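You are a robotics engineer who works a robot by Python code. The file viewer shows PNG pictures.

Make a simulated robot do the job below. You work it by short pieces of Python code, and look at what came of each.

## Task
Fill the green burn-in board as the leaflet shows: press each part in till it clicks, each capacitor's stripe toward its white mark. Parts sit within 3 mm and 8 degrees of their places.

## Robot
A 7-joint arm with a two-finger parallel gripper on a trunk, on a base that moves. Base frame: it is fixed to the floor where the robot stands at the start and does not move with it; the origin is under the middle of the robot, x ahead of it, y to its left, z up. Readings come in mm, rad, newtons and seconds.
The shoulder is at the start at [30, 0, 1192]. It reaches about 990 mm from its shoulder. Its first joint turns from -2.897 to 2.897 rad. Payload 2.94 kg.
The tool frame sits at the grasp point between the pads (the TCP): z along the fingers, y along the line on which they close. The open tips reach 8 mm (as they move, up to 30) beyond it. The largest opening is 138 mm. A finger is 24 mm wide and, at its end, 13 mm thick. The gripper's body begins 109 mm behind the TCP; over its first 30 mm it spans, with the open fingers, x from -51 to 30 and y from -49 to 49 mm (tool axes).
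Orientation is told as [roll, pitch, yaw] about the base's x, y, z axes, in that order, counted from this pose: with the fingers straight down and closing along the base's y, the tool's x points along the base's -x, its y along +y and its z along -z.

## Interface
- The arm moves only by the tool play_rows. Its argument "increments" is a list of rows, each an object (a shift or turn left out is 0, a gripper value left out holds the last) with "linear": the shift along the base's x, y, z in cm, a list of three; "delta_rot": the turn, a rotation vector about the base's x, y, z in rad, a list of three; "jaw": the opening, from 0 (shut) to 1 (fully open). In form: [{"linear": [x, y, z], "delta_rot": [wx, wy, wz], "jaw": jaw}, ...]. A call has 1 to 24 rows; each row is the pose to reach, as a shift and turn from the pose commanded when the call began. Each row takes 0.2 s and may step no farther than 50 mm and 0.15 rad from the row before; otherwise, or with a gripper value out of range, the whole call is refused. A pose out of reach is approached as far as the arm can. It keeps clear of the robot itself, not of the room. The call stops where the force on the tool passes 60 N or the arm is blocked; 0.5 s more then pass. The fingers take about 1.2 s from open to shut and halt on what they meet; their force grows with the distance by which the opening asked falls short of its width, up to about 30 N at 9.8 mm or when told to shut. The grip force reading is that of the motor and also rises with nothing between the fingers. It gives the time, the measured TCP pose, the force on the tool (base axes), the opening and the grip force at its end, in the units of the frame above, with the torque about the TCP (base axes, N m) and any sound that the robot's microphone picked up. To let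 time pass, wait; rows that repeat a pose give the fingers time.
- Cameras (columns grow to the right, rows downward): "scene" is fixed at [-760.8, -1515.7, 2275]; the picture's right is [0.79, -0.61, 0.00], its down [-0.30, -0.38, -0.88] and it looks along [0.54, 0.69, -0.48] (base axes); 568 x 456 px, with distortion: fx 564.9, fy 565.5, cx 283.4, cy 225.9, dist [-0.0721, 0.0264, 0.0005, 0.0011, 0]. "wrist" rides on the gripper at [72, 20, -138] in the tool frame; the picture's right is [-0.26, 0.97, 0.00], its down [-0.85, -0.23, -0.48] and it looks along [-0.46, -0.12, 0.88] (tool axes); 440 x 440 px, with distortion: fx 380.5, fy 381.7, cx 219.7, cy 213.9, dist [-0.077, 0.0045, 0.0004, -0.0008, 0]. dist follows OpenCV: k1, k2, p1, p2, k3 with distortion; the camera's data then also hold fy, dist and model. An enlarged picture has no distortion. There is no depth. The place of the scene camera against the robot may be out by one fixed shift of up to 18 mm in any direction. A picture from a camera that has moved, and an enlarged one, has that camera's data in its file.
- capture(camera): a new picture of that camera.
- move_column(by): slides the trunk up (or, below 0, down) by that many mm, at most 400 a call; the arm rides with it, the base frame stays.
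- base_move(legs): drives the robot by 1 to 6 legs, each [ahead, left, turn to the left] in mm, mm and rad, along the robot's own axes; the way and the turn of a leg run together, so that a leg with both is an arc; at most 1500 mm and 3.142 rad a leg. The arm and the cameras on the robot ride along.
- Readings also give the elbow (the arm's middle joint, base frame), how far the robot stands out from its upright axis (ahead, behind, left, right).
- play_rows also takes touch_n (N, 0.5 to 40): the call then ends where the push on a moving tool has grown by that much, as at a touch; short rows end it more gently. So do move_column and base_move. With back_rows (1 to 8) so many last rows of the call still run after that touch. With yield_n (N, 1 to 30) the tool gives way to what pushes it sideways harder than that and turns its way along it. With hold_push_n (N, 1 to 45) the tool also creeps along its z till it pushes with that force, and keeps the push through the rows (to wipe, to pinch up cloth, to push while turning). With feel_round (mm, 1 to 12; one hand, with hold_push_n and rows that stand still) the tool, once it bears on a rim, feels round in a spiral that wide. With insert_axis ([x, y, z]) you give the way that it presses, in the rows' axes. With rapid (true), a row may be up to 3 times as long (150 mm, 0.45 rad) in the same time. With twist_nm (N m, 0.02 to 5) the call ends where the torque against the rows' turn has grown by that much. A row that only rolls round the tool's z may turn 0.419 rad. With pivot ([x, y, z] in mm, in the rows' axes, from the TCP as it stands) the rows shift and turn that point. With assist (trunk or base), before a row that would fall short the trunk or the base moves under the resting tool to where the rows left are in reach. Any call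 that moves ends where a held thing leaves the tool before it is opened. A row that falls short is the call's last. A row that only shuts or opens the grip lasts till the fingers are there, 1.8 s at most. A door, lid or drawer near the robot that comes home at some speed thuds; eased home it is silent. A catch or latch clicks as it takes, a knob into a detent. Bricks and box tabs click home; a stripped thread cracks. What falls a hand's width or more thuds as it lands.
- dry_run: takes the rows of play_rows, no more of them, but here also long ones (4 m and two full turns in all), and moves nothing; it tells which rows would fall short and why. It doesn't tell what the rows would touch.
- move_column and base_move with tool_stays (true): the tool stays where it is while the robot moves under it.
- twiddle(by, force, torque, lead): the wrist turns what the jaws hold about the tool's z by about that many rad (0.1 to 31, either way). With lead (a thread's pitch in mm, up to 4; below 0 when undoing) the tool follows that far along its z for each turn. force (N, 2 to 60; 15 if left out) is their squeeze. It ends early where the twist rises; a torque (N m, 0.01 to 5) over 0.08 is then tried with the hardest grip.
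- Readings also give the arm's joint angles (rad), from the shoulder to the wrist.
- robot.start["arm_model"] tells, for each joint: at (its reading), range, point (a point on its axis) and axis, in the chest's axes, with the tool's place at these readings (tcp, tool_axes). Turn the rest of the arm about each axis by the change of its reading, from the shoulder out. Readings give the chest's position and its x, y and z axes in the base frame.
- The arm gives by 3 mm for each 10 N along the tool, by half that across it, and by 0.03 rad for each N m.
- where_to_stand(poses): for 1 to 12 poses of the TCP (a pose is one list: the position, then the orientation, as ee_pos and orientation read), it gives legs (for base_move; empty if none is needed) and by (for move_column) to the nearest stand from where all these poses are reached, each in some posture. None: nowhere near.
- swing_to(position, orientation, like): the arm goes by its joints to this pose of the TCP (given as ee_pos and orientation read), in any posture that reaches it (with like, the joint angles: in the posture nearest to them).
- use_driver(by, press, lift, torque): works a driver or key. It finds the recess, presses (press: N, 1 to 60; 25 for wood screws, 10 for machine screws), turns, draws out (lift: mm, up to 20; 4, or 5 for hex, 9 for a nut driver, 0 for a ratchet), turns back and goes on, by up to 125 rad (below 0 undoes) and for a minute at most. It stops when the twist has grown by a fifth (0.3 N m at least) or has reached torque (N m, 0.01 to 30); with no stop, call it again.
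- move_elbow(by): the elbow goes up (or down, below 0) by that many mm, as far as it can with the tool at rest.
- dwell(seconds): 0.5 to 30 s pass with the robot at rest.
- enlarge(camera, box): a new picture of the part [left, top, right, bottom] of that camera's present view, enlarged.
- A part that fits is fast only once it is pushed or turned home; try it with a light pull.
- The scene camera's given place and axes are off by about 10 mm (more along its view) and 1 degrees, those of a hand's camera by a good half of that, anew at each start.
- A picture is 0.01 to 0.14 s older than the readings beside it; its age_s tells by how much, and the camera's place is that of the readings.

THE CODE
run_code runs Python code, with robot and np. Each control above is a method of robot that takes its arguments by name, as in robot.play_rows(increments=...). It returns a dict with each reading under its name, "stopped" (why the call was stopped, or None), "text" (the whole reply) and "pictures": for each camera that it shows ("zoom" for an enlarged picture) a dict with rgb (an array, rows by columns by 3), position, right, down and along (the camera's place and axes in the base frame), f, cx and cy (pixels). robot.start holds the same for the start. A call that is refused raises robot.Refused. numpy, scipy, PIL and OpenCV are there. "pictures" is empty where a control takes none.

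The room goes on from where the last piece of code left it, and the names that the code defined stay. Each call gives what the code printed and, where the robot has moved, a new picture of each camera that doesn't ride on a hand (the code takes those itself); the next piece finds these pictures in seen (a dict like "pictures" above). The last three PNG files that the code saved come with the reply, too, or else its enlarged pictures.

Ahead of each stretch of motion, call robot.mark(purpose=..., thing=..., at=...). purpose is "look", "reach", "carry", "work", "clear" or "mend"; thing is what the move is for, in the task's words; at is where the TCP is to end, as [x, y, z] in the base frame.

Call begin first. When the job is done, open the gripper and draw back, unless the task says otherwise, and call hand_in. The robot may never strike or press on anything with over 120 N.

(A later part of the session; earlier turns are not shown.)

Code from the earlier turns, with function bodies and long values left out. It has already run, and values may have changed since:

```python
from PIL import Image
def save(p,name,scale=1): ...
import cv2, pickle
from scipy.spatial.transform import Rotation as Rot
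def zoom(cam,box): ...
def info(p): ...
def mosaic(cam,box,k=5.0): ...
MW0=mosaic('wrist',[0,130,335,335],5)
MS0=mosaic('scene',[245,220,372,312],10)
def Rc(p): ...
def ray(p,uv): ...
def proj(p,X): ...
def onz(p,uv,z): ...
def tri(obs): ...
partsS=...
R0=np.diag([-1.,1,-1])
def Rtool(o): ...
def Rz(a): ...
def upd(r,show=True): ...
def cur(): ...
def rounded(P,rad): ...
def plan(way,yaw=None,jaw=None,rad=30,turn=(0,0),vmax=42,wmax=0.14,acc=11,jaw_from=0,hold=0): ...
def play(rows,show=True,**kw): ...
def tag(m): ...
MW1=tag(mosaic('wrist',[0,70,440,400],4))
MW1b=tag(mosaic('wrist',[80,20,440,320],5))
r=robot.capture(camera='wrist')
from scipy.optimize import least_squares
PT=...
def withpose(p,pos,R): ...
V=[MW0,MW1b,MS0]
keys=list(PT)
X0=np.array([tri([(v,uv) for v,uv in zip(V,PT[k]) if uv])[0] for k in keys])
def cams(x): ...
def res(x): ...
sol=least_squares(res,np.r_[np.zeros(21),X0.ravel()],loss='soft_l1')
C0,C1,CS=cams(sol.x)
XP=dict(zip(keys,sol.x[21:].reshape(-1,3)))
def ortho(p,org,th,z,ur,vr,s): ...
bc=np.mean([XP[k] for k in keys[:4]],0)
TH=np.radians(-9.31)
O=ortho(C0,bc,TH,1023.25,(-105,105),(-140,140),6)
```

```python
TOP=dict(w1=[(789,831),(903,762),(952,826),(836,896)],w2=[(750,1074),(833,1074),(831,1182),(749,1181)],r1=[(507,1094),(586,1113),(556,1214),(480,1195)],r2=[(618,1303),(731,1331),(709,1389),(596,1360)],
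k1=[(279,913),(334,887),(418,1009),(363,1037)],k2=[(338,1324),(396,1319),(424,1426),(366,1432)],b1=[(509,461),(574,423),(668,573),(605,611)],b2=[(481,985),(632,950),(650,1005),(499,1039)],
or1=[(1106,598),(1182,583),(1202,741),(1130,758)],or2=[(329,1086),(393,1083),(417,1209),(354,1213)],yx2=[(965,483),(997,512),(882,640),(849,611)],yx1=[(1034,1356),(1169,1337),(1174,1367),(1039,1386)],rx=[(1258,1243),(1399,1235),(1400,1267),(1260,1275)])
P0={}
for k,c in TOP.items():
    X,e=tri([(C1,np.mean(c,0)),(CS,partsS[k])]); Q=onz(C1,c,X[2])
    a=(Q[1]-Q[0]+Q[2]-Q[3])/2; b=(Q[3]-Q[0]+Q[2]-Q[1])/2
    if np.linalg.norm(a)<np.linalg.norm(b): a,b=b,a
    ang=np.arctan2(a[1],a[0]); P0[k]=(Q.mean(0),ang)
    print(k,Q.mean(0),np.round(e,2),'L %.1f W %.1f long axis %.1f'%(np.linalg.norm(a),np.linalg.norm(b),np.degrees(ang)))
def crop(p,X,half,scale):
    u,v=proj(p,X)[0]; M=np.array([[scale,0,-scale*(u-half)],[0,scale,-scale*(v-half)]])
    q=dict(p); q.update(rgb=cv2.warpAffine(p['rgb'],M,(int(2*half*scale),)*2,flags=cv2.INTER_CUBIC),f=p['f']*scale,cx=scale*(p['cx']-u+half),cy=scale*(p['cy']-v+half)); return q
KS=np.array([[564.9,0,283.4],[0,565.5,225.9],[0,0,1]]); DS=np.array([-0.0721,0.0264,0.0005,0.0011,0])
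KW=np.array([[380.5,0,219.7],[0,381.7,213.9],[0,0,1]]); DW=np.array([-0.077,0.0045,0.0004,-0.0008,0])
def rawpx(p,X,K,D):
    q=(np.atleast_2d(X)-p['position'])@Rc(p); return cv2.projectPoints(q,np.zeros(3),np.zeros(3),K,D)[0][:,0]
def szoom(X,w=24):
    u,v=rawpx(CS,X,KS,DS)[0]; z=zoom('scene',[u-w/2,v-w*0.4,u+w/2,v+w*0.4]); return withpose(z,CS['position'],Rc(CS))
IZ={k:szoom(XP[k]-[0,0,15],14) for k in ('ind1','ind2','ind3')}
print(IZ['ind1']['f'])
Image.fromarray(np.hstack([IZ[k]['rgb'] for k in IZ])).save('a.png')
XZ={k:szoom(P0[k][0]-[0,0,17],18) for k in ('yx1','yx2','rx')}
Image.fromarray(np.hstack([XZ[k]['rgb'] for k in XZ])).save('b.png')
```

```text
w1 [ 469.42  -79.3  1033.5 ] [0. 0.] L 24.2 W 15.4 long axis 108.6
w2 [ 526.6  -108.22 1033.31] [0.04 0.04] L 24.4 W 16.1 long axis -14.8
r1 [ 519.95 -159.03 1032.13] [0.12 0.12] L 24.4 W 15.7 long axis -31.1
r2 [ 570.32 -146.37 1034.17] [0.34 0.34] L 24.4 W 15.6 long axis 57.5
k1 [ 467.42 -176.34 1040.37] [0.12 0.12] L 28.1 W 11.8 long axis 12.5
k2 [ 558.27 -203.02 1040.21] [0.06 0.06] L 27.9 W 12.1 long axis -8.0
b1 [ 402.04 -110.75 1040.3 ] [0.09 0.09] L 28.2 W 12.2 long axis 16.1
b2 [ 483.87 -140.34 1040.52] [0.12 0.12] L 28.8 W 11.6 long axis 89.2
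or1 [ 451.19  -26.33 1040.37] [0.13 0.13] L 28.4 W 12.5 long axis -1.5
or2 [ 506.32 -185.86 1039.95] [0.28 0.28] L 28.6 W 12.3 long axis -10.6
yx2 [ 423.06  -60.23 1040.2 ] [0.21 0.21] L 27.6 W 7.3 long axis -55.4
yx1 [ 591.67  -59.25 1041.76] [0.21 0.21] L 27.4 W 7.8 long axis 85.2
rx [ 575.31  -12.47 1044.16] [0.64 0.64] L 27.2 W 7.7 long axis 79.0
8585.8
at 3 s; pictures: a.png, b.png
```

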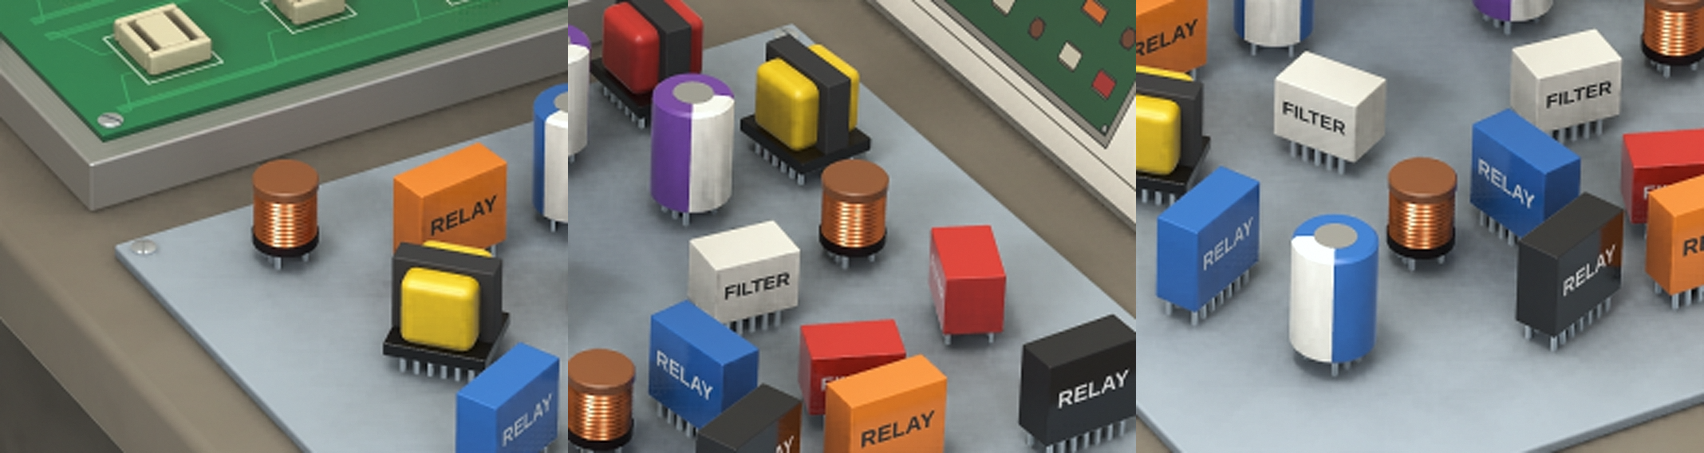

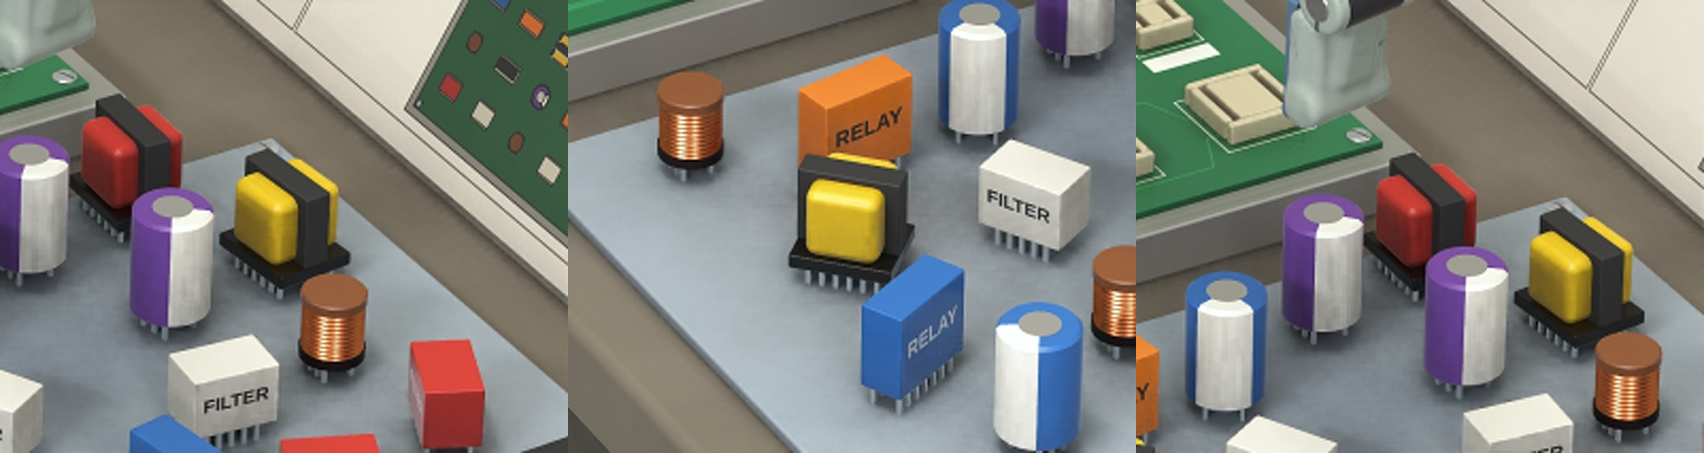

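```python
from scipy.ndimage import map_coordinates, gaussian_filter1d
DIM=dict(filter=np.array([24.2,15.8,6,24.4]),relay=np.array([28.2,12.1,6,31.2]),xfmr=np.array([28,24,6,9,27.4,7.6,32.]),cap=np.array([11.,5.6,6,38]),ind=np.array([8.6,8.6,6,25.3]))
def ptype(k): return 'filter' if k in('w1','w2','r1','r2') else 'xfmr' if 'x' in k else 'cap' if k[1]=='c' else 'ind' if k.startswith('ind') else 'relay'
def boxedges(L,W,z0,z1,c,n=12,skipbottom=False):
    lo=np.array([-L/2,-W/2,z0]); hi=np.array([L/2,W/2,z1]); P=[];T=[];Vs=[]
    t=np.linspace(0.1,0.9,n)
    for ax in range(3):
        i,j=[a for a in range(3) if a!=ax]
        for si in (0,1):
            for sj in (0,1):
                if skipbottom and j==2 and sj==0: continue
                p=np.zeros((n,3)); p[:,ax]=lo[ax]+t*(hi[ax]-lo[ax]); p[:,i]=(hi if si else lo)[i]; p[:,j]=(hi if sj else lo)[j]
                d=c-p.mean(0); d/=np.linalg.norm(d)
                fi=d[i]*(1 if si else -1); fj=d[j]*(1 if sj else -1)
                v=(fi>0 or fj>0) and not (fi>0 and fj>0 and min(fi,fj)<0.04)
                P.append(p); T.append(np.tile(np.eye(3)[ax],(n,1))); Vs+=[v]*n
    return np.vstack(P),np.vstack(T),np.array(Vs)
def circ(r,z,c,side,n=48):
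    a=np.arange(n)*2*np.pi/n; N=np.c_[np.cos(a),np.sin(a),0*a]; P=N*r+[0,0,z]; T=np.c_[-np.sin(a),np.cos(a),0*a]
    d=c-P; d[:,2]=0; s=(d*N).sum(1)/np.linalg.norm(d,axis=1)
    return P,T,(s>0.2 if side=='near' else s<-0.2 if side=='far' else np.ones(n,bool))
def sil(r,z0,z1,c,n=12):
    ph=np.arctan2(c[1],c[0]); al=np.arccos(min(1,r/np.hypot(c[0],c[1]))); P=[]
    for s in(-1,1): P.append(np.c_[np.full(n,r*np.cos(ph+s*al)),np.full(n,r*np.sin(ph+s*al)),np.linspace(z0,z1,n)])
    return np.vstack(P),np.tile([0,0,1.],(2*n,1)),np.ones(2*n,bool)
def model(ty,d,c):
    if ty in('filter','relay'): E=[boxedges(*d,c)]
    elif ty=='xfmr': E=[boxedges(d[0],d[1],d[2],d[3],c),boxedges(d[4],d[5],d[3],d[6],c,skipbottom=True)]
    elif ty=='cap': E=[circ(d[1],d[3],c,'all'),sil(d[0],d[2]+3,d[3]-3,c),circ(d[0],d[2]+1.0,c,'near')]
    elif ty=='ind': E=[circ(d[0],d[3]-0.3,c,'far'),circ(d[1],d[2]+0.3,c,'near')]
    return [np.concatenate([e[i] for e in E]) for i in range(3)]
def solids(ty,d):
    if ty in('filter','relay'): return [('b',[-d[0]/2,-d[1]/2,d[2]],[d[0]/2,d[1]/2,d[3]])]
    if ty=='xfmr': return [('b',[-d[0]/2,-d[1]/2,d[2]],[d[0]/2,d[1]/2,d[3]]),('b',[-d[4]/2,-d[5]/2,d[3]],[d[4]/2,d[5]/2,d[6]]),('b',[-10.5,-11.5,d[3]],[10.5,11.5,30])]
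    return [('c',d[0],d[2],d[3])]
def hits(P,c,sol,m):
    D=c-P; D=np.where(np.abs(D)<1e-9,1e-9,D)
    if sol[0]=='b':
        a=(np.array(sol[1])-m-P)/D; b=(np.array(sol[2])+m-P)/D
        t0=np.minimum(a,b).max(1); t1=np.maximum(a,b).min(1)
    else:
        A=(D[:,:2]**2).sum(1); B=(D[:,:2]*P[:,:2]).sum(1); C=(P[:,:2]**2).sum(1)-(sol[1]+m)**2; disc=B*B-A*C; s=np.sqrt(np.maximum(disc,0))
        a=(sol[2]-m-P[:,2])/D[:,2]; b=(sol[3]+m-P[:,2])/D[:,2]
        t0=np.maximum((-B-s)/A,np.minimum(a,b)); t1=np.where(disc>0,np.minimum((-B+s)/A,np.maximum(a,b)),-9)
    return (t1>np.maximum(t0,0))&(t0<1)
def occluded(X,c,objs,m=1.0):
    o=np.zeros(len(X),bool)
    for (t,R,sols) in objs:
        for s in sols: o|=hits((X-t)@R,(c-t)@R,s,m)
    return o
def find(view,X,T,rng,mode='edge',thr=2.0,width=None):
    """search along normals; returns points, normals, ok"""
    uv=proj(view,X); t=proj(view,X+0.1*T)-uv; t/=np.linalg.norm(t,axis=1)[:,None]+1e-12; n=np.c_[-t[:,1],t[:,0]]
    sg=1.0 if mode=='edge' else max(1.0,width*0.45)
    pad=3*sg+1; s=np.arange(-rng-pad,rng+pad+0.01,0.5); w=np.arange(-3,4)*1.2
    G=(uv[:,None,None,:]+s[None,:,None,None]*n[:,None,None,:]+w[None,None,:,None]*t[:,None,None,:]).astype(np.float32)
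    if 'flt' not in view: view['flt']=view['rgb'].astype(np.float32)
    G=np.nan_to_num(G).clip(-50,9000)
    I=cv2.remap(view['flt'],G[...,0].reshape(len(X),-1),G[...,1].reshape(len(X),-1),cv2.INTER_LINEAR).reshape(len(X),len(s),len(w),3)
    ok=(I.sum(-1)>0.5).all((1,2)); I=I.mean(2)
    if mode=='edge': g=np.linalg.norm(gaussian_filter1d(I,sg*2,axis=1,order=1,mode='nearest'),axis=2)*2
    else: g=-gaussian_filter1d(I[...,0]-I[...,0].mean(1,keepdims=True),sg*2,axis=1,order=2,mode='nearest')*(sg*2)**2
    sc=np.where(np.abs(s)<=rng,np.sqrt(np.maximum(g,0))*np.exp(-0.5*(s/(0.8*rng))**2),0)
    pk=np.zeros_like(g,bool); pk[:,1:-1]=(g[:,1:-1]>=g[:,:-2])&(g[:,1:-1]>=g[:,2:]); sc=sc*pk
    i=sc.argmax(1).clip(1,len(s)-2); r=np.arange(len(X)); a,b,c=g[r,i-1],g[r,i],g[r,i+1]
    off=s[i]+0.5*np.clip(0.5*(a-c)/np.minimum(a-2*b+c,-1e-9),-1,1)
    ok&=(b>thr)&(sc.max(1)>0)&(((X-view['position'])@view['along'])>10)
    if 'mask' in view:
        h,w_=view['mask'].shape; ok&=view['mask'][uv[:,1].clip(0,h-1).astype(int),uv[:,0].clip(0,w_-1).astype(int)]==0
    return uv+off[:,None]*n,n,ok
LAY=[['filter','filter','ind','filter','filter'],['ind','relay','cap','relay','ind'],['relay','relay','xfmr','relay','relay'],['xfmr','cap','cap','cap','xfmr']] # row 0 nearest, col 0 leftmost
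SILK=dict(filter=(23.3,27),ind=(20.3,19),relay=(19.8,35),cap=(21.8,21),xfmr=(28.8,31))
def suv(i,j): return np.array([(i-1.5)*46,(2-j)*52,0.])
def silkpts():
    P=[];T=[];SO=[]; t=np.linspace(-0.42,0.42,7)
    for i in range(4):
        for j in range(5):
            a,b=SILK[LAY[i][j]]; c=suv(i,j)
            for s in(-1,1):
                P+=[c+[s*a/2,x*b,0] for x in t]; T+=[[0,1,0]]*7
                P+=[c+[x*a,s*b/2,0] for x in t]; T+=[[1,0,0]]*7
            SO.append(('b',c-[a/2-2.4,b/2-2.4,0],c+[a/2-2.4,b/2-2.4,6.5]))
    return np.array(P),np.array(T,float),SO
SP,ST,SOCK=silkpts()
BO=np.r_[(bc+Rz(TH)@[4,-0.2,0])[:2],1023.25]; ZM=1009.0
PARTS={k:[np.r_[v[0][:2],ZM],v[1]] for k,v in P0.items()}
for k in ('bc1','bc2','pc1','pc2','ind1','ind2','ind3'): PARTS[k]=[np.r_[XP[k][:2],ZM],0.]
def polymask(v,polys):
    m=np.zeros(v['rgb'].shape[:2],np.uint8)
    for p in polys: cv2.fillPoly(m,[np.array(p,np.int32)],1)
    v['mask']=m
polymask(C0,[[(0,670),(140,650),(240,500),(395,445),(510,670),(385,900),(345,960),(270,1069),(0,1069)]])
polymask(C1,[[(1520,640),(1600,610),(1720,610),(1882,740),(1882,1250),(1720,1090),(1540,915)]])
MAT=np.array([*np.mean([XP[k][:2] for k in keys[4:8]],0),252.4,237.5])
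def matpts(M,z,th):
    t=np.linspace(-0.47,0.47,40); P=[];T=[]
    for s in(-1,1):
        P+=[[s*M[2]/2,x*M[3],0] for x in t]; T+=[[0,1,0]]*40; P+=[[x*M[2],s*M[3]/2,0] for x in t]; T+=[[1,0,0]]*40
    return np.array(P)@Rz(th).T+[M[0],M[1],z],np.array(T,float)@Rz(th).T
def partobjs(skip=None): return [(p[0],Rz(p[1]),solids(ptype(k),DIM[ptype(k)])) for k,p in PARTS.items() if k!=skip]
def bump(v,x): return withpose(v,v['position']+x[:3],Rc(v)@Rot.from_rotvec(x[3:6]/1000).as_matrix())
VW=[C0,C1,CS]; names=list(PARTS); tys=list(DIM)
for rng in (5,3,2):
    obs=[]
    for vi,v in enumerate(VW):
        X=SP@Rz(TH).T+BO; m,n,ok=find(v,X,ST@Rz(TH).T,rng,'ridge',8,width=2.5)
        ok&=~occluded(X,v['position'],[(BO,Rz(TH),SOCK)]+partobjs(),0.8); obs.append((vi,'board',ok,m[ok],n[ok],None))
        for k,(t,a) in PARTS.items():
            ty=ptype(k); c=(v['position']-t)@Rz(a); P,T,vis=model(ty,DIM[ty],c); X=P@Rz(a).T+t
            m,n,ok=find(v,X,T@Rz(a).T,rng); ok&=vis&~occluded(X,v['position'],partobjs(k))&~occluded(X,v['position'],[(t,Rz(a),solids(ty,DIM[ty]))],-0.2)
            if ok.sum()>5: obs.append((vi,k,ok,m[ok],n[ok],c))
    def unpack(x):
        cs=[bump(v,x[6*i:6*i+6]) for i,v in enumerate(VW)]; o=18; ps={}
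        for k in names: ps[k]=[PARTS[k][0]+[x[o],x[o+1],0],PARTS[k][1]+x[o+2]/20]; o+=3
        ds={}
        for ty in tys: ds[ty]=DIM[ty]+x[o:o+len(DIM[ty])]; o+=len(DIM[ty])
        return cs,ps,ds
    def res(x):
        cs,ps,ds=unpack(x); r=[]
        for vi,k,ok,m,n,c in obs:
            X=SP[ok]@Rz(TH).T+BO if k=='board' else model(ptype(k),ds[ptype(k)],c)[0][ok]@Rz(ps[k][1]).T+ps[k][0]
            r.append(((proj(cs[vi],X)-m)*n).sum(1))
        return np.concatenate(r+[x*0.05])
    nx=18+60+sum(len(d) for d in DIM.values())
    sol=least_squares(res,np.zeros(nx),loss='soft_l1',f_scale=0.4,max_nfev=6)
    VW,PARTS,DIM=unpack(sol.x); print(rng,len(sol.fun),np.median(np.abs(sol.fun)),sol.x[:18]); print(DIM)
for k,p in PARTS.items(): print(k,p[0],np.degrees(p[1]).round(1))
def draw(v,ks,img=None,poses=None):
    img=v['rgb'].copy() if img is None else img
    for k in ks:
        t,R=(PARTS[k][0],Rz(PARTS[k][1])) if poses is None else poses[k]
        ty=ptype(k); P,T,vis=model(ty,DIM[ty],(v['position']-t)@R); X=P@R.T+t; vis&=~occluded(X,v['position'],[(t,R,solids(ty,DIM[ty]))],-0.2)
        for u in proj(v,X[vis]): cv2.circle(img,(int(u[0]*16),int(u[1]*16)),24,(0,255,0),-1,cv2.LINE_AA,4)
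    return img
Image.fromarray(draw(VW[1],names)[300:1480,230:1450]).save('a.png'); Image.fromarray(draw(crop(VW[2],[500,-100,1020],370,2),names)[300:1250]).save('b.png')
```

```text
5 5081 0.2842266280256812 [-0.19  0.01 -0.27 -0.26  0.02  0.15 -0.23 -0.04 -0.17 -0.24 -0.03 -0.34  0.15  0.09  0.15 -0.19  0.02  0.04]
{'filter': array([24.78, 15.83,  6.25, 23.8 ]), 'relay': array([28.71, 12.39,  6.18, 30.75]), 'xfmr': array([27.7 , 23.65,  6.2 ,  8.87, 27.76,  8.12, 31.91]), 'cap': array([11.02,  5.52,  6.08, 38.3 ]), 'ind': array([ 8.76,  8.83,  5.73, 26.05])}
3 5066 0.2620912472222222 [-0.14  0.05  0.01 -0.26 -0.03  0.06 -0.11 -0.07  0.03 -0.2   0.05 -0.22  0.07 -0.04  0.2  -0.09 -0.    0.17]
{'filter': array([24.78, 15.86,  6.25, 23.75]), 'relay': array([28.75, 12.39,  6.2 , 30.73]), 'xfmr': array([27.64, 23.59,  6.37,  9.21, 27.78,  8.07, 31.88]), 'cap': array([11.03,  5.52,  6.07, 38.29]), 'ind': array([ 8.87,  8.87,  5.74, 25.91])}
2 4997 0.23575270746004534 [-0.68  0.7  -0.53 -2.07 -1.04 -0.26 -0.29  0.11  0.57 -0.47 -0.96  0.2  -1.78 -2.85  5.54 -1.23 -0.11  0.68]
{'filter': array([24.83, 15.9 ,  6.19, 23.73]), 'relay': array([28.8 , 12.42,  6.18, 30.74]), 'xfmr': array([27.7 , 23.66,  6.38,  9.37, 27.82,  7.99, 31.86]), 'cap': array([11.05,  5.53,  6.01, 38.31]), 'ind': array([ 8.89,  8.89,  5.68, 25.86])}
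w1 [ 469.37  -79.64 1009.  ] 109.0
w2 [ 526.68 -108.79 1009.  ] -15.0
r1 [ 519.42 -159.63 1009.  ] -30.6
r2 [ 571.21 -147.52 1009.  ] 56.8
k1 [ 467.59 -177.19 1009.  ] 13.2
k2 [ 558.48 -203.99 1009.  ] -8.0
b1 [ 401.66 -111.51 1009.  ] 16.9
b2 [ 483.96 -141.2  1009.  ] 89.5
or1 [ 451.14  -26.74 1009.  ] -1.3
or2 [ 506.24 -186.7  1009.  ] -10.4
yx2 [ 422.64  -60.73 1009.  ] -55.6
yx1 [ 592.74  -59.59 1009.  ] 85.6
rx [ 576.48  -12.07 1009.  ] 81.1
bc1 [ 491.12  -30.19 1009.  ] 0.2
bc2 [ 409.62 -152.31 1009.  ] -0.2
pc1 [ 537.23  -16.08 1009.  ] 0.2
pc2 [ 550.42  -60.23 1009.  ] -0.3
ind1 [ 418.85    3.45 1009.  ] -0.1
ind2 [ 570.01 -104.1  1009.  ] -0.1
ind3 [ 456.74 -131.59 1009.  ] 0.0
at 3 s; pictures: a.png, b.png
```

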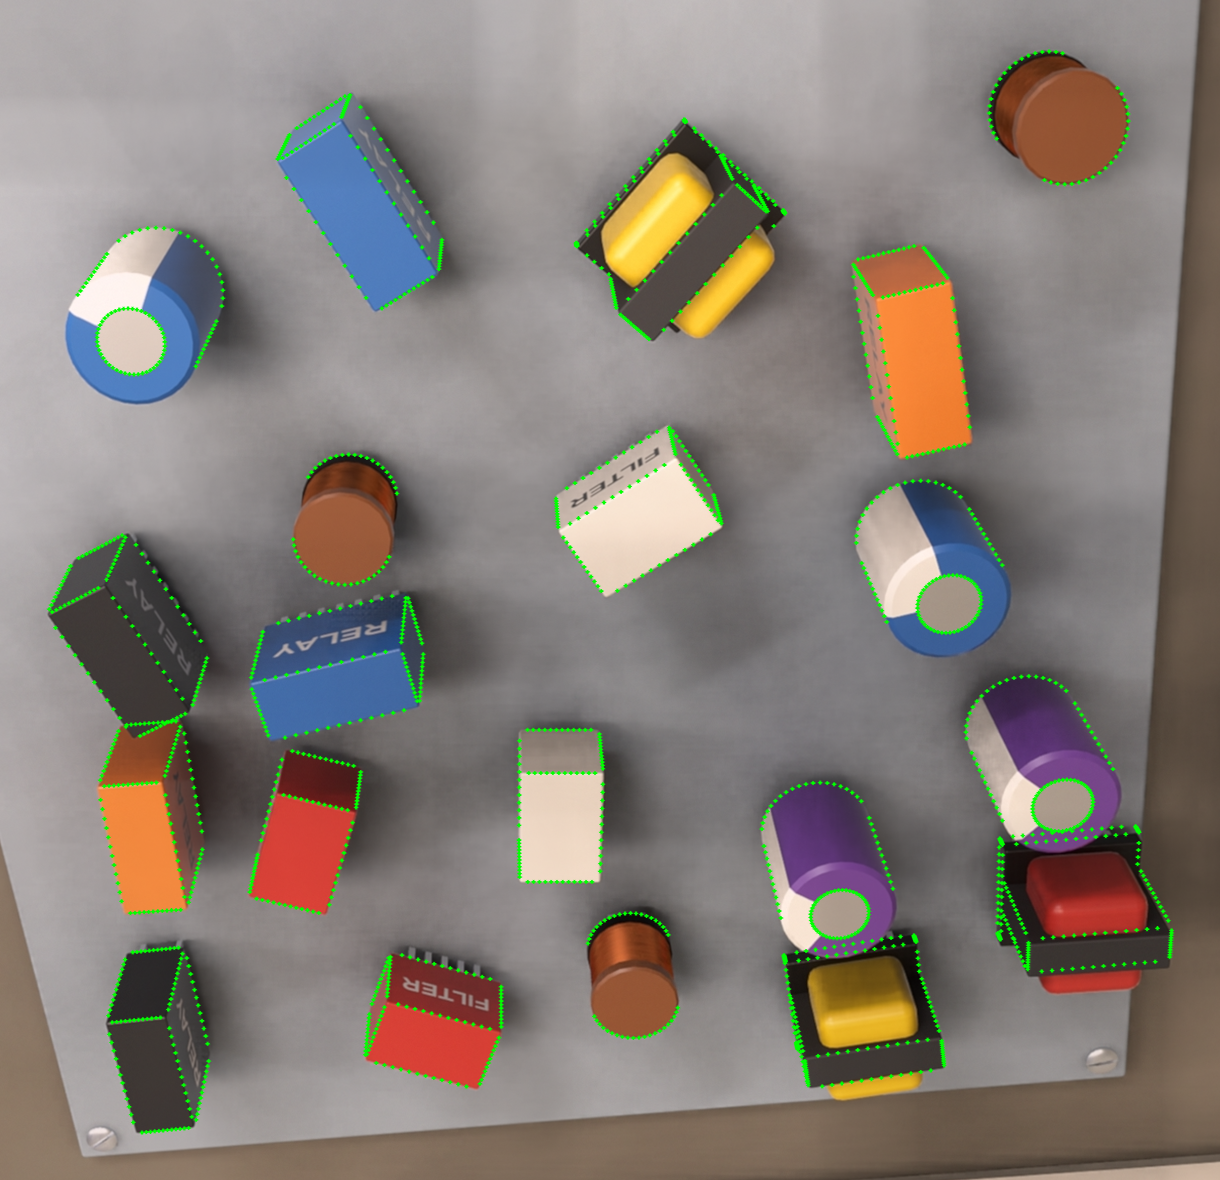

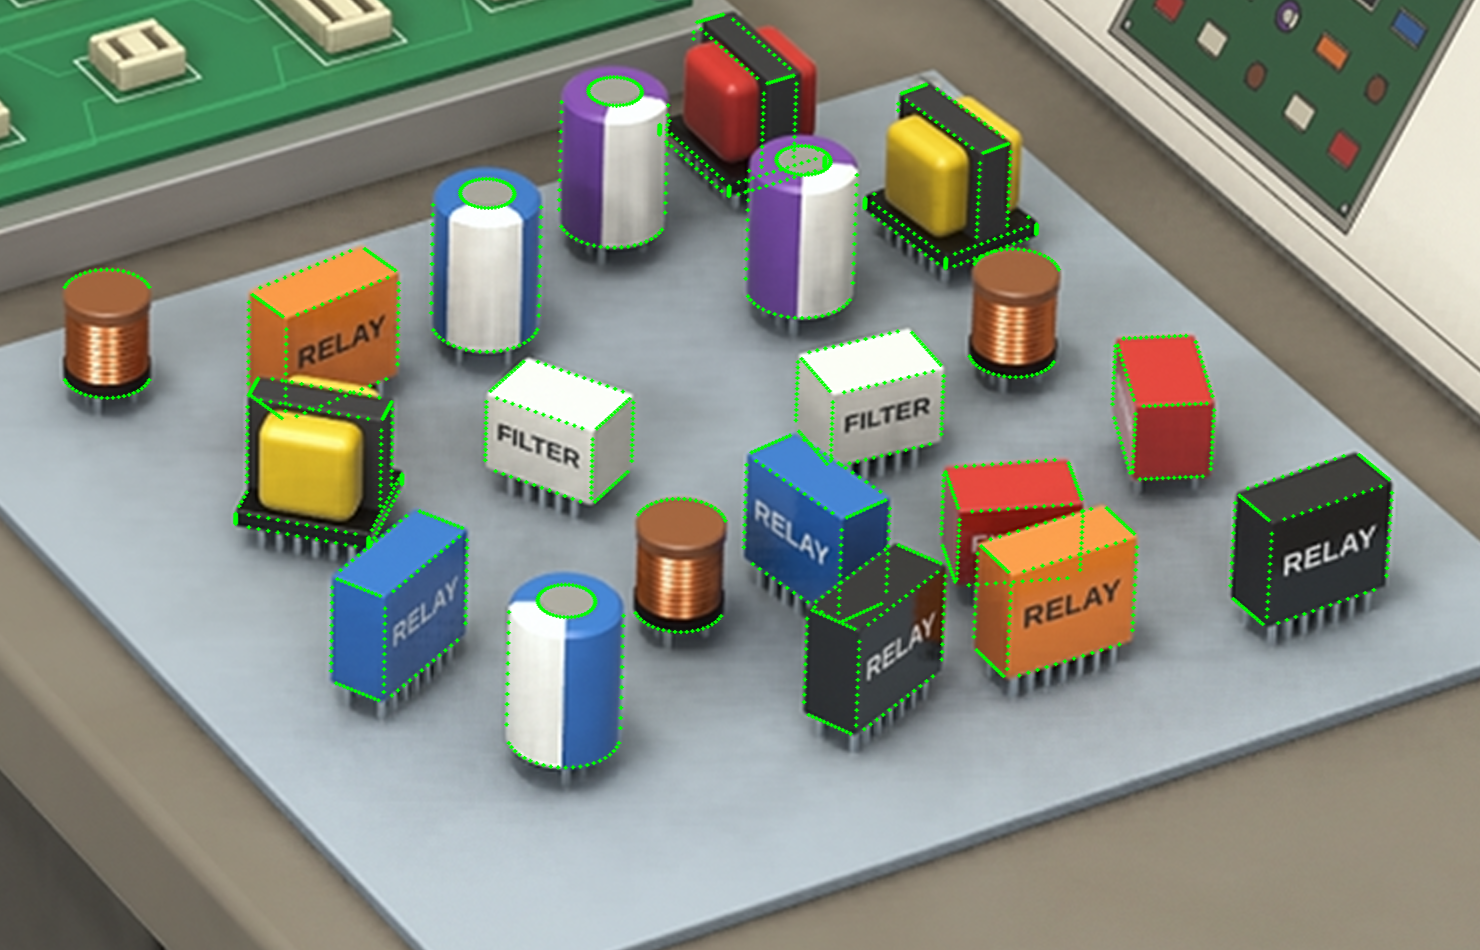

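```python
def gn(res,n,nprior=0,scale=0.5,it=6,eps=1e-3):
    x=np.zeros(n)
    for k in range(it):
        r=res(x)
        if k<3: J=np.array([(res(x+eps*e)-r)/eps for e in np.eye(n)]).T
        dx=np.zeros(n)
        for _ in range(8):
            w=1/(1+((r+J@dx)/scale)**2) if (k or _>1) else 1/np.sqrt(1+((r+J@dx)/scale)**2)
            if nprior: w[-nprior:]=1
            H=J.T@(J*w[:,None]); dx=-np.linalg.solve(H,J.T@(w*r))
        x=x+dx
    return x,res(x),H
for rng in (3,2,2):
    obs=[]; SP,ST,SOCK=silkpts()
    for vi,v in enumerate(VW):
        X=SP@Rz(TH).T+BO; m,n,ok=find(v,X,ST@Rz(TH).T,rng,'ridge',8,width=2.5)
        ok&=~occluded(X,v['position'],[(BO,Rz(TH),SOCK)]+partobjs(),0.8); obs.append((vi,'board',ok,m[ok],n[ok],None))
        for k,(t,a) in PARTS.items():
            ty=ptype(k); c=(v['position']-t)@Rz(a); P,T,vis=model(ty,DIM[ty],c); X=P@Rz(a).T+t
            m,n,ok=find(v,X,T@Rz(a).T,rng); ok&=vis&~occluded(X,v['position'],partobjs(k))&~occluded(X,v['position'],[(t,Rz(a),solids(ty,DIM[ty]))],-0.2)
            if ok.sum()>5: obs.append((vi,k,ok,m[ok],n[ok],c))
    stype=np.repeat([tys.index(LAY[i][j]) for i in range(4) for j in range(5)],28); sax=np.where(ST[:,1]>0,0,1)
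    scen=np.repeat([suv(i,j) for i in range(4) for j in range(5)],28,0); sdir=np.eye(3)[sax]*np.sign(SP-scen)
    def res(x):
        cs,ps,ds=unpack(x); r=[]; SPx=SP+sdir*x[-10:][stype*2+sax][:,None]/2
        for vi,k,ok,m,n,c in obs:
            X=SPx[ok]@Rz(TH).T+BO if k=='board' else model(ptype(k),ds[ptype(k)],c)[0][ok]@Rz(ps[k][1]).T+ps[k][0]
            r.append(((proj(cs[vi],X)-m)*n).sum(1))
        return np.concatenate(r+[x*0.02])
    x,r_,H=gn(res,nx+10,nx+10,0.4,it=2)
    VW,PARTS,DIM=unpack(x)
    for i,ty in enumerate(tys): SILK[ty]=tuple(np.array(SILK[ty])+x[-10:][2*i:2*i+2])
    print(rng,len(r_),np.median(np.abs(r_)),x[:18])
SP,ST,SOCK=silkpts()
print(DIM); print({k:np.round(v,2) for k,v in SILK.items()})
for k,p in PARTS.items(): print(k,p[0],np.degrees(p[1]).round(1))
for v,m in zip(VW,[MW0,MW1b,MS0]): print(v['position']-m['position'],np.degrees(Rot.from_matrix(Rc(m).T@Rc(v)).as_rotvec()))
# nominal mount: camera looks at the TCP
cm=np.array([72,20,-138.]); al=R0.T@(MW0['along']+MW1['along'])/2; ri=R0.T@(MW0['right']+MW1['right'])/2; print(al*157,ri)
ri=np.cross([0,0,1.],al); ri*=np.sign(ri[1])/np.linalg.norm(ri); al/=np.linalg.norm(al); RM=np.c_[ri,np.cross(al,ri),al]; print(RM.round(4).tolist())
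DR=Rot.from_matrix([Rc(m).T@Rc(v) for v,m in zip(VW[:2],[MW0,MW1b])]).mean().as_matrix()
uvp=np.array([(328,622),(411,784),(190,797),(306,968),(1566,312),(1581,512),(1731,412),(1733,648)],float)
def resf(x):
    X=np.array([[sx*(11+x[4]),sy*69.1,z] for sy in(-1,1) for z in(8,8-35-x[3]) for sx in(1,-1)])
    return (proj(withpose(MW1,cm+x[:3],RM@DR),X)-uvp).ravel()
s=least_squares(resf,np.zeros(5)); print(cm+s.x[:3],s.x[3:],s.fun)
```

```text
3 5086 0.19122914763118876 [ 0.29 -0.2   0.25  0.76  0.11 -0.09 -0.06 -0.12  0.15  0.01  0.4   0.28  0.15  0.58 -0.11 -0.04  0.08 -0.2 ]
2 5011 0.1806754645714671 [ 0.04 -0.02  0.03  0.1   0.01  0.   -0.   -0.06  0.    0.06  0.12  0.07  0.16 -0.06 -0.32  0.1  -0.07 -0.  ]
2 5013 0.1796526673997922 [ 0.01  0.    0.    0.01 -0.01 -0.    0.02 -0.01  0.02  0.07 -0.01 -0.01  0.03 -0.04  0.03 -0.01 -0.02  0.01]
{'filter': array([24.84, 15.9 ,  6.39, 23.93]), 'relay': array([28.82, 12.44,  6.42, 30.93]), 'xfmr': array([27.68, 23.5 ,  6.48,  9.41, 27.8 ,  7.89, 32.01]), 'cap': array([11.05,  5.53,  6.22, 38.47]), 'ind': array([ 8.92,  8.9 ,  5.85, 26.02])}
{'filter': array([23.13, 26.68]), 'ind': array([20.14, 18.69]), 'relay': array([19.82, 34.68]), 'cap': array([21.55, 20.66]), 'xfmr': array([28.57, 30.67])}
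w1 [ 469.32  -79.63 1009.  ] 109.0
w2 [ 526.61 -108.77 1009.  ] -15.1
r1 [ 519.32 -159.63 1009.  ] -30.7
r2 [ 571.12 -147.48 1009.  ] 56.8
k1 [ 467.52 -177.15 1009.  ] 13.3
k2 [ 558.37 -203.95 1009.  ] -8.0
b1 [ 401.61 -111.51 1009.  ] 16.9
b2 [ 483.89 -141.2  1009.  ] 89.5
or1 [ 451.11  -26.74 1009.  ] -1.3
or2 [ 506.17 -186.65 1009.  ] -10.4
yx2 [ 422.68  -60.7  1009.  ] -55.4
yx1 [ 592.7   -59.56 1009.  ] 85.7
rx [ 576.55  -11.91 1009.  ] 81.9
bc1 [ 491.11  -30.18 1009.  ] 12.7
bc2 [ 409.6 -152.3 1009. ] 18.4
pc1 [ 537.21  -16.07 1009.  ] 14.8
pc2 [ 550.38  -60.22 1009.  ] 31.2
ind1 [ 418.83    3.45 1009.  ] 3.4
ind2 [ 569.95 -104.1  1009.  ] 28.2
ind3 [ 456.76 -131.55 1009.  ] 9.5
[-0.65  0.55 -0.74] [ 0.27 -0.11 -0.15]
[-0.68 -0.19  0.81] [ 0.29 -0.06 -0.22]
[-12.88  -6.86  11.58] [ 0.42 -0.89 -0.01]
[-72.02 -19.39 138.15] [-0.26  0.97 -0.  ]
[[-0.26, -0.8497, -0.4587], [0.9656, -0.2287, -0.1235], [-0.0, -0.4751, 0.8799]]
[  72.88   17.37 -142.15] [-1.9  0.4] [ -7.04  -6.58  -6.58  -6.19   6.83 -12.06  -1.26  -1.06   8.22  -4.31   6.4   -5.62  -4.69  16.45  -2.31  12.81]
at 3 s; pictures: none, as the robot has not moved
```

```python
g=szoom([409,-90,1290],85); save(g,'a.png',2)
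g1=szoom([409,-20,1230],38); g2=szoom([409,-160,1230],38)
Image.fromarray(np.hstack([g1['rgb'],g2['rgb']])).resize((1704,680),Image.LANCZOS).save('b.png')
pw=withpose(MW1,cm+[0.7,0,-1],RM@DR)
for uv,y in zip(uvp,[-69.1]*4+[69.1]*4):
    d=ray(pw,uv)[0]; print(pw['position']+d*(y-pw['position'][1])/d[1])
```

```text
[  8.04 -69.1   16.43]
[-15.6  -69.1   16.42]
[  9.17 -69.1  -20.14]
[-14.37 -69.1  -18.31]
[13.15 69.1   5.84]
[-8.89 69.1   5.49]
[ 16.08  69.1  -28.74]
[ -5.74  69.1  -28.37]
at 3 s; pictures: a.png, b.png
```

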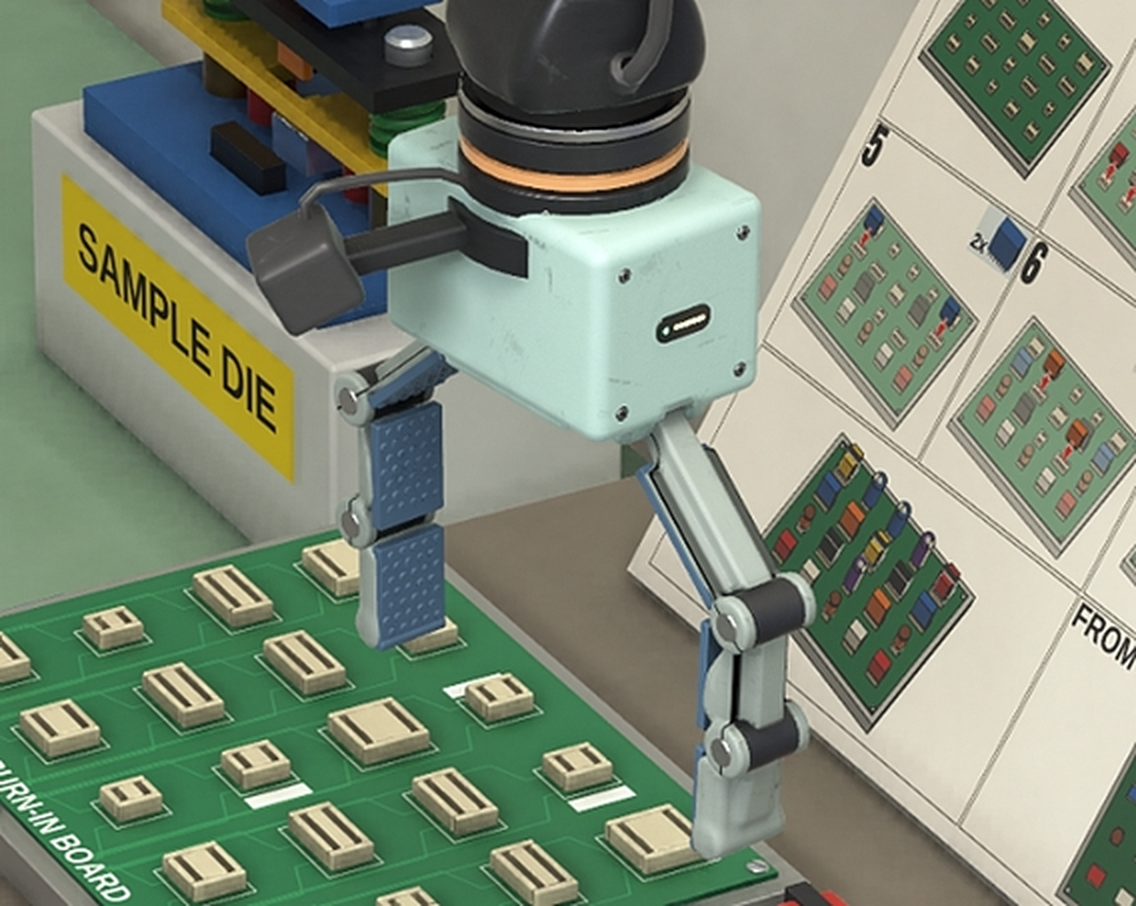

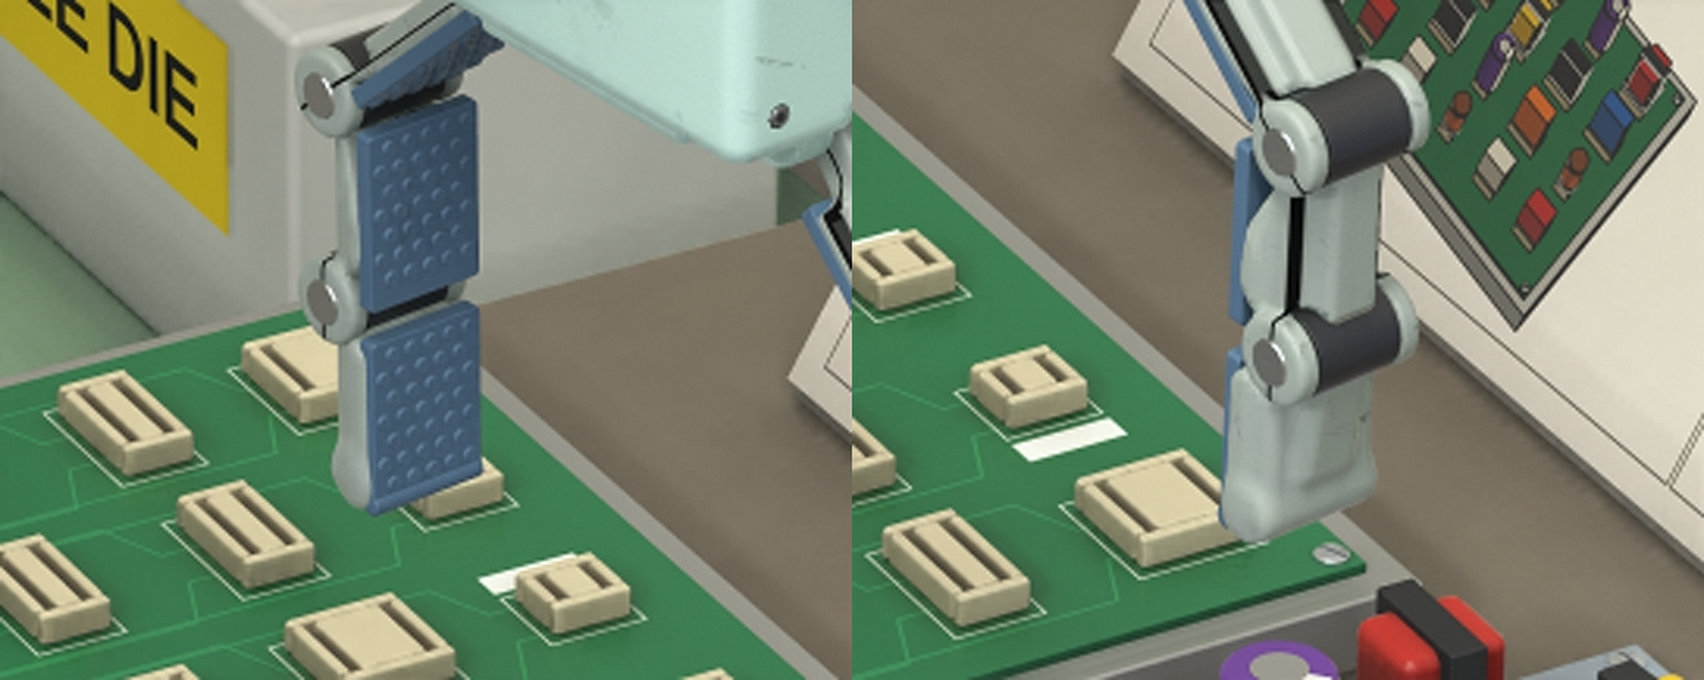

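```python
C0,C1,CS=VW
def stripe_angle(v,t,R=np.eye(3)):
    a=np.radians(np.arange(0,360,0.5)); I=0
    for r in (6.6,7.3,8,8.7):
        uv=proj(v,np.c_[r*np.cos(a),r*np.sin(a),np.full(len(a),DIM['cap'][3]-0.1)]@R.T+t).astype(np.float32)
        I=I+cv2.remap(v['rgb'].astype(np.float32),uv[:,:1],uv[:,1:],cv2.INTER_LINEAR)[:,0].min(1)/4
    lo,hi=np.percentile(I,30),np.percentile(I,90); w=(I>(lo+hi)/2)
    return np.arctan2((w*np.sin(a)).sum(),(w*np.cos(a)).sum()),w.mean()*360
for k in ('bc1','bc2','pc1','pc2'):
    a,wd=stripe_angle(C1,PARTS[k][0]); a2,_=stripe_angle(CS,PARTS[k][0]); PARTS[k][1]=a; print(k,np.degrees([a,a2]),wd)
def sdist(Q,ty,t,a):
    q=(Q-t[:2])@Rz(a)[:2,:2]; d=DIM[ty]
    if ty in('cap','ind'): return np.linalg.norm(q,axis=1)-d[0]
    e=np.abs(q)-[d[0]/2,d[1]/2]; return np.linalg.norm(np.maximum(e,0),axis=1)+np.minimum(e.max(1),0)
def fingerpts(c,yaw,gap):
    xs,ys=np.meshgrid(np.linspace(-12,12,13),np.linspace(0,13,8)); q=np.c_[xs.ravel(),gap/2+ys.ravel()]; q=np.vstack([q,-q])
    return q@Rz(yaw)[:2,:2].T+c[:2]
def clear(k,yaw,gap,others,dx=0):
    Q=fingerpts(PARTS[k][0]+Rz(yaw)@[dx,0,0],yaw,gap)
    return min([(round(float(sdist(Q,ptype(o),*PARTS[o]).min()),1),o) for o in others if o!=k]+[(99,'')])
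STEPS=[['w1','w2','r1','r2'],['ind1','ind2','ind3'],['k1','k2'],['b1','b2'],['or1','or2'],['yx1','yx2','rx'],['pc1','pc2','bc1','bc2']]
for si,st in enumerate(STEPS):
    others=sum(STEPS[si:],[])
    for k in st:
        ty=ptype(k); d=DIM[ty]; L,W=(2*d[0],2*d[0]) if ty in('cap','ind') else d[:2]; a=PARTS[k][1]
        print(k,'axis %.0f'%np.degrees(a),'wide faces',clear(k,a,W+8,others),'ends',clear(k,a+np.pi/2,L+8,others))
# inductor pins
ims=[]
for k in ('ind1','ind2','ind3'):
    v=withpose(IZ[k],CS['position'],Rc(CS)); ims.append(crop(v,PARTS[k][0]+[0,0,5],40,7)['rgb'])
Image.fromarray(np.hstack(ims)).save('a.png')
```

```text
bc1 [-131.75 -131.75] 86.0
bc2 [-174.25 -174.25] 86.0
pc1 [-99.25 -99.  ] 86.0
pc2 [-90.75 -90.  ] 86.0
w1 axis 109 wide faces (10.0, 'yx2') ends (10.9, 'yx2')
w2 axis -15 wide faces (15.1, 'r1') ends (2.9, 'ind2')
r1 axis -31 wide faces (-4.1, 'or2') ends (-1.1, 'b2')
r2 axis 57 wide faces (14.7, 'ind2') ends (5.3, 'ind2')
ind1 axis 3 wide faces (4.4, 'or1') ends (12.7, 'or1')
ind2 axis 28 wide faces (10.9, 'pc2') ends (8.2, 'yx1')
ind3 axis 10 wide faces (4.7, 'b2') ends (-6.2, 'b2')
k1 axis 13 wide faces (2.8, 'b2') ends (-3.7, 'or2')
k2 axis -8 wide faces (27.4, 'or2') ends (8.2, 'or2')
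b1 axis 17 wide faces (7.1, 'bc2') ends (13.7, 'yx2')
b2 axis 89 wide faces (24.7, 'or2') ends (5.3, 'or2')
or1 axis -1 wide faces (7.6, 'yx2') ends (-2.4, 'bc1')
or2 axis -10 wide faces (78.1, 'bc2') ends (58.9, 'bc2')
yx1 axis 86 wide faces (2.4, 'pc2') ends (1.0, 'rx')
yx2 axis -55 wide faces (33.9, 'bc1') ends (50.7, 'bc1')
rx axis 82 wide faces (-1.4, 'pc1') ends (0.9, 'yx1')
pc1 axis -99 wide faces (6.8, 'bc1') ends (4.6, 'pc2')
pc2 axis -91 wide faces (20.9, 'pc1') ends (5.0, 'pc1')
bc1 axis -132 wide faces (18.2, 'pc1') ends (7.5, 'pc1')
bc2 axis -174 wide faces (99, '') ends (99, '')
at 3 s; pictures: a.png
```

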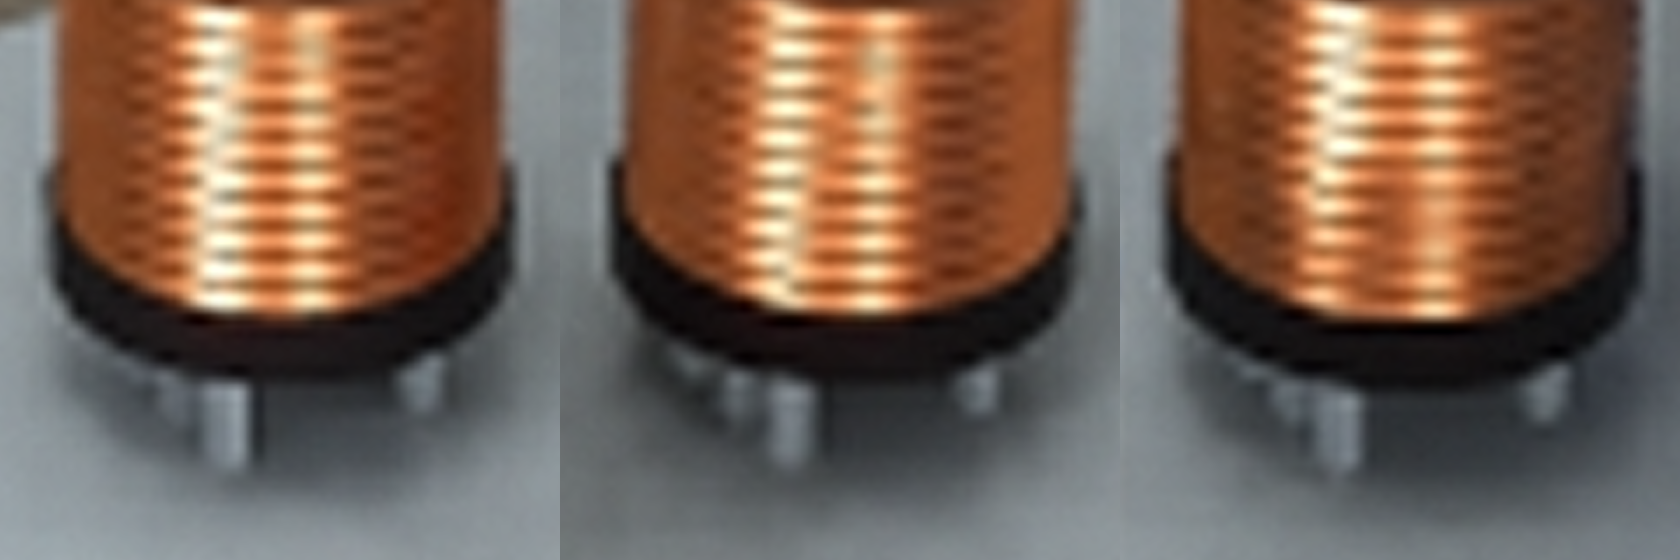

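```python
t,a=PARTS['w1']; tgt=[t[0],t[1],1090.]
robot.mark(purpose='reach',thing='white filter',at=[float(t[0]),float(t[1]),1050.])
rows=plan([[t[0],t[1],1125],tgt],a-np.pi/2,jaw=34,rad=[(60,30)],turn=(0,15),vmax=30); print(len(rows))
r=play(rows)
M2=tag(mosaic('wrist',[0,0,440,400],3)); save(M2,'a.png'); print(info(M2))
g=szoom([t[0],t[1],1055],38); G2=g; save(g,'b.png',2)
```

```text
8
t 5.1 pos [470.0, -78.2, 1090.8] ori [-0.004, 0.001, 0.331] F [0.5, -1.3, -0.6] T [0.02, 0.02, -0.02] gap 33.4 0.0 stop None {"joints allow a turn about the tool's z of": [4.363, -2.443]}
{'position': array([ 394.3,  -81.8, 1227.9]), 'right': array([-0.06,  1.  , -0.  ]), 'down': array([0.88, 0.06, 0.48]), 'along': array([ 0.47,  0.03, -0.88]), 'f': 1141.5, 'cx': 694.9857156371205, 'cy': 678.6856857333207, 'rgb': (1265, 1394, 3), 'cam': 'wrist', 'n': 12, 'ee': array([ 470. ,  -78.2, 1090.8]), 'ori': array([-0.  ,  0.  ,  0.33]), 'gap': 33.4}
at 5 s; pictures: scene, a.png, b.png
```

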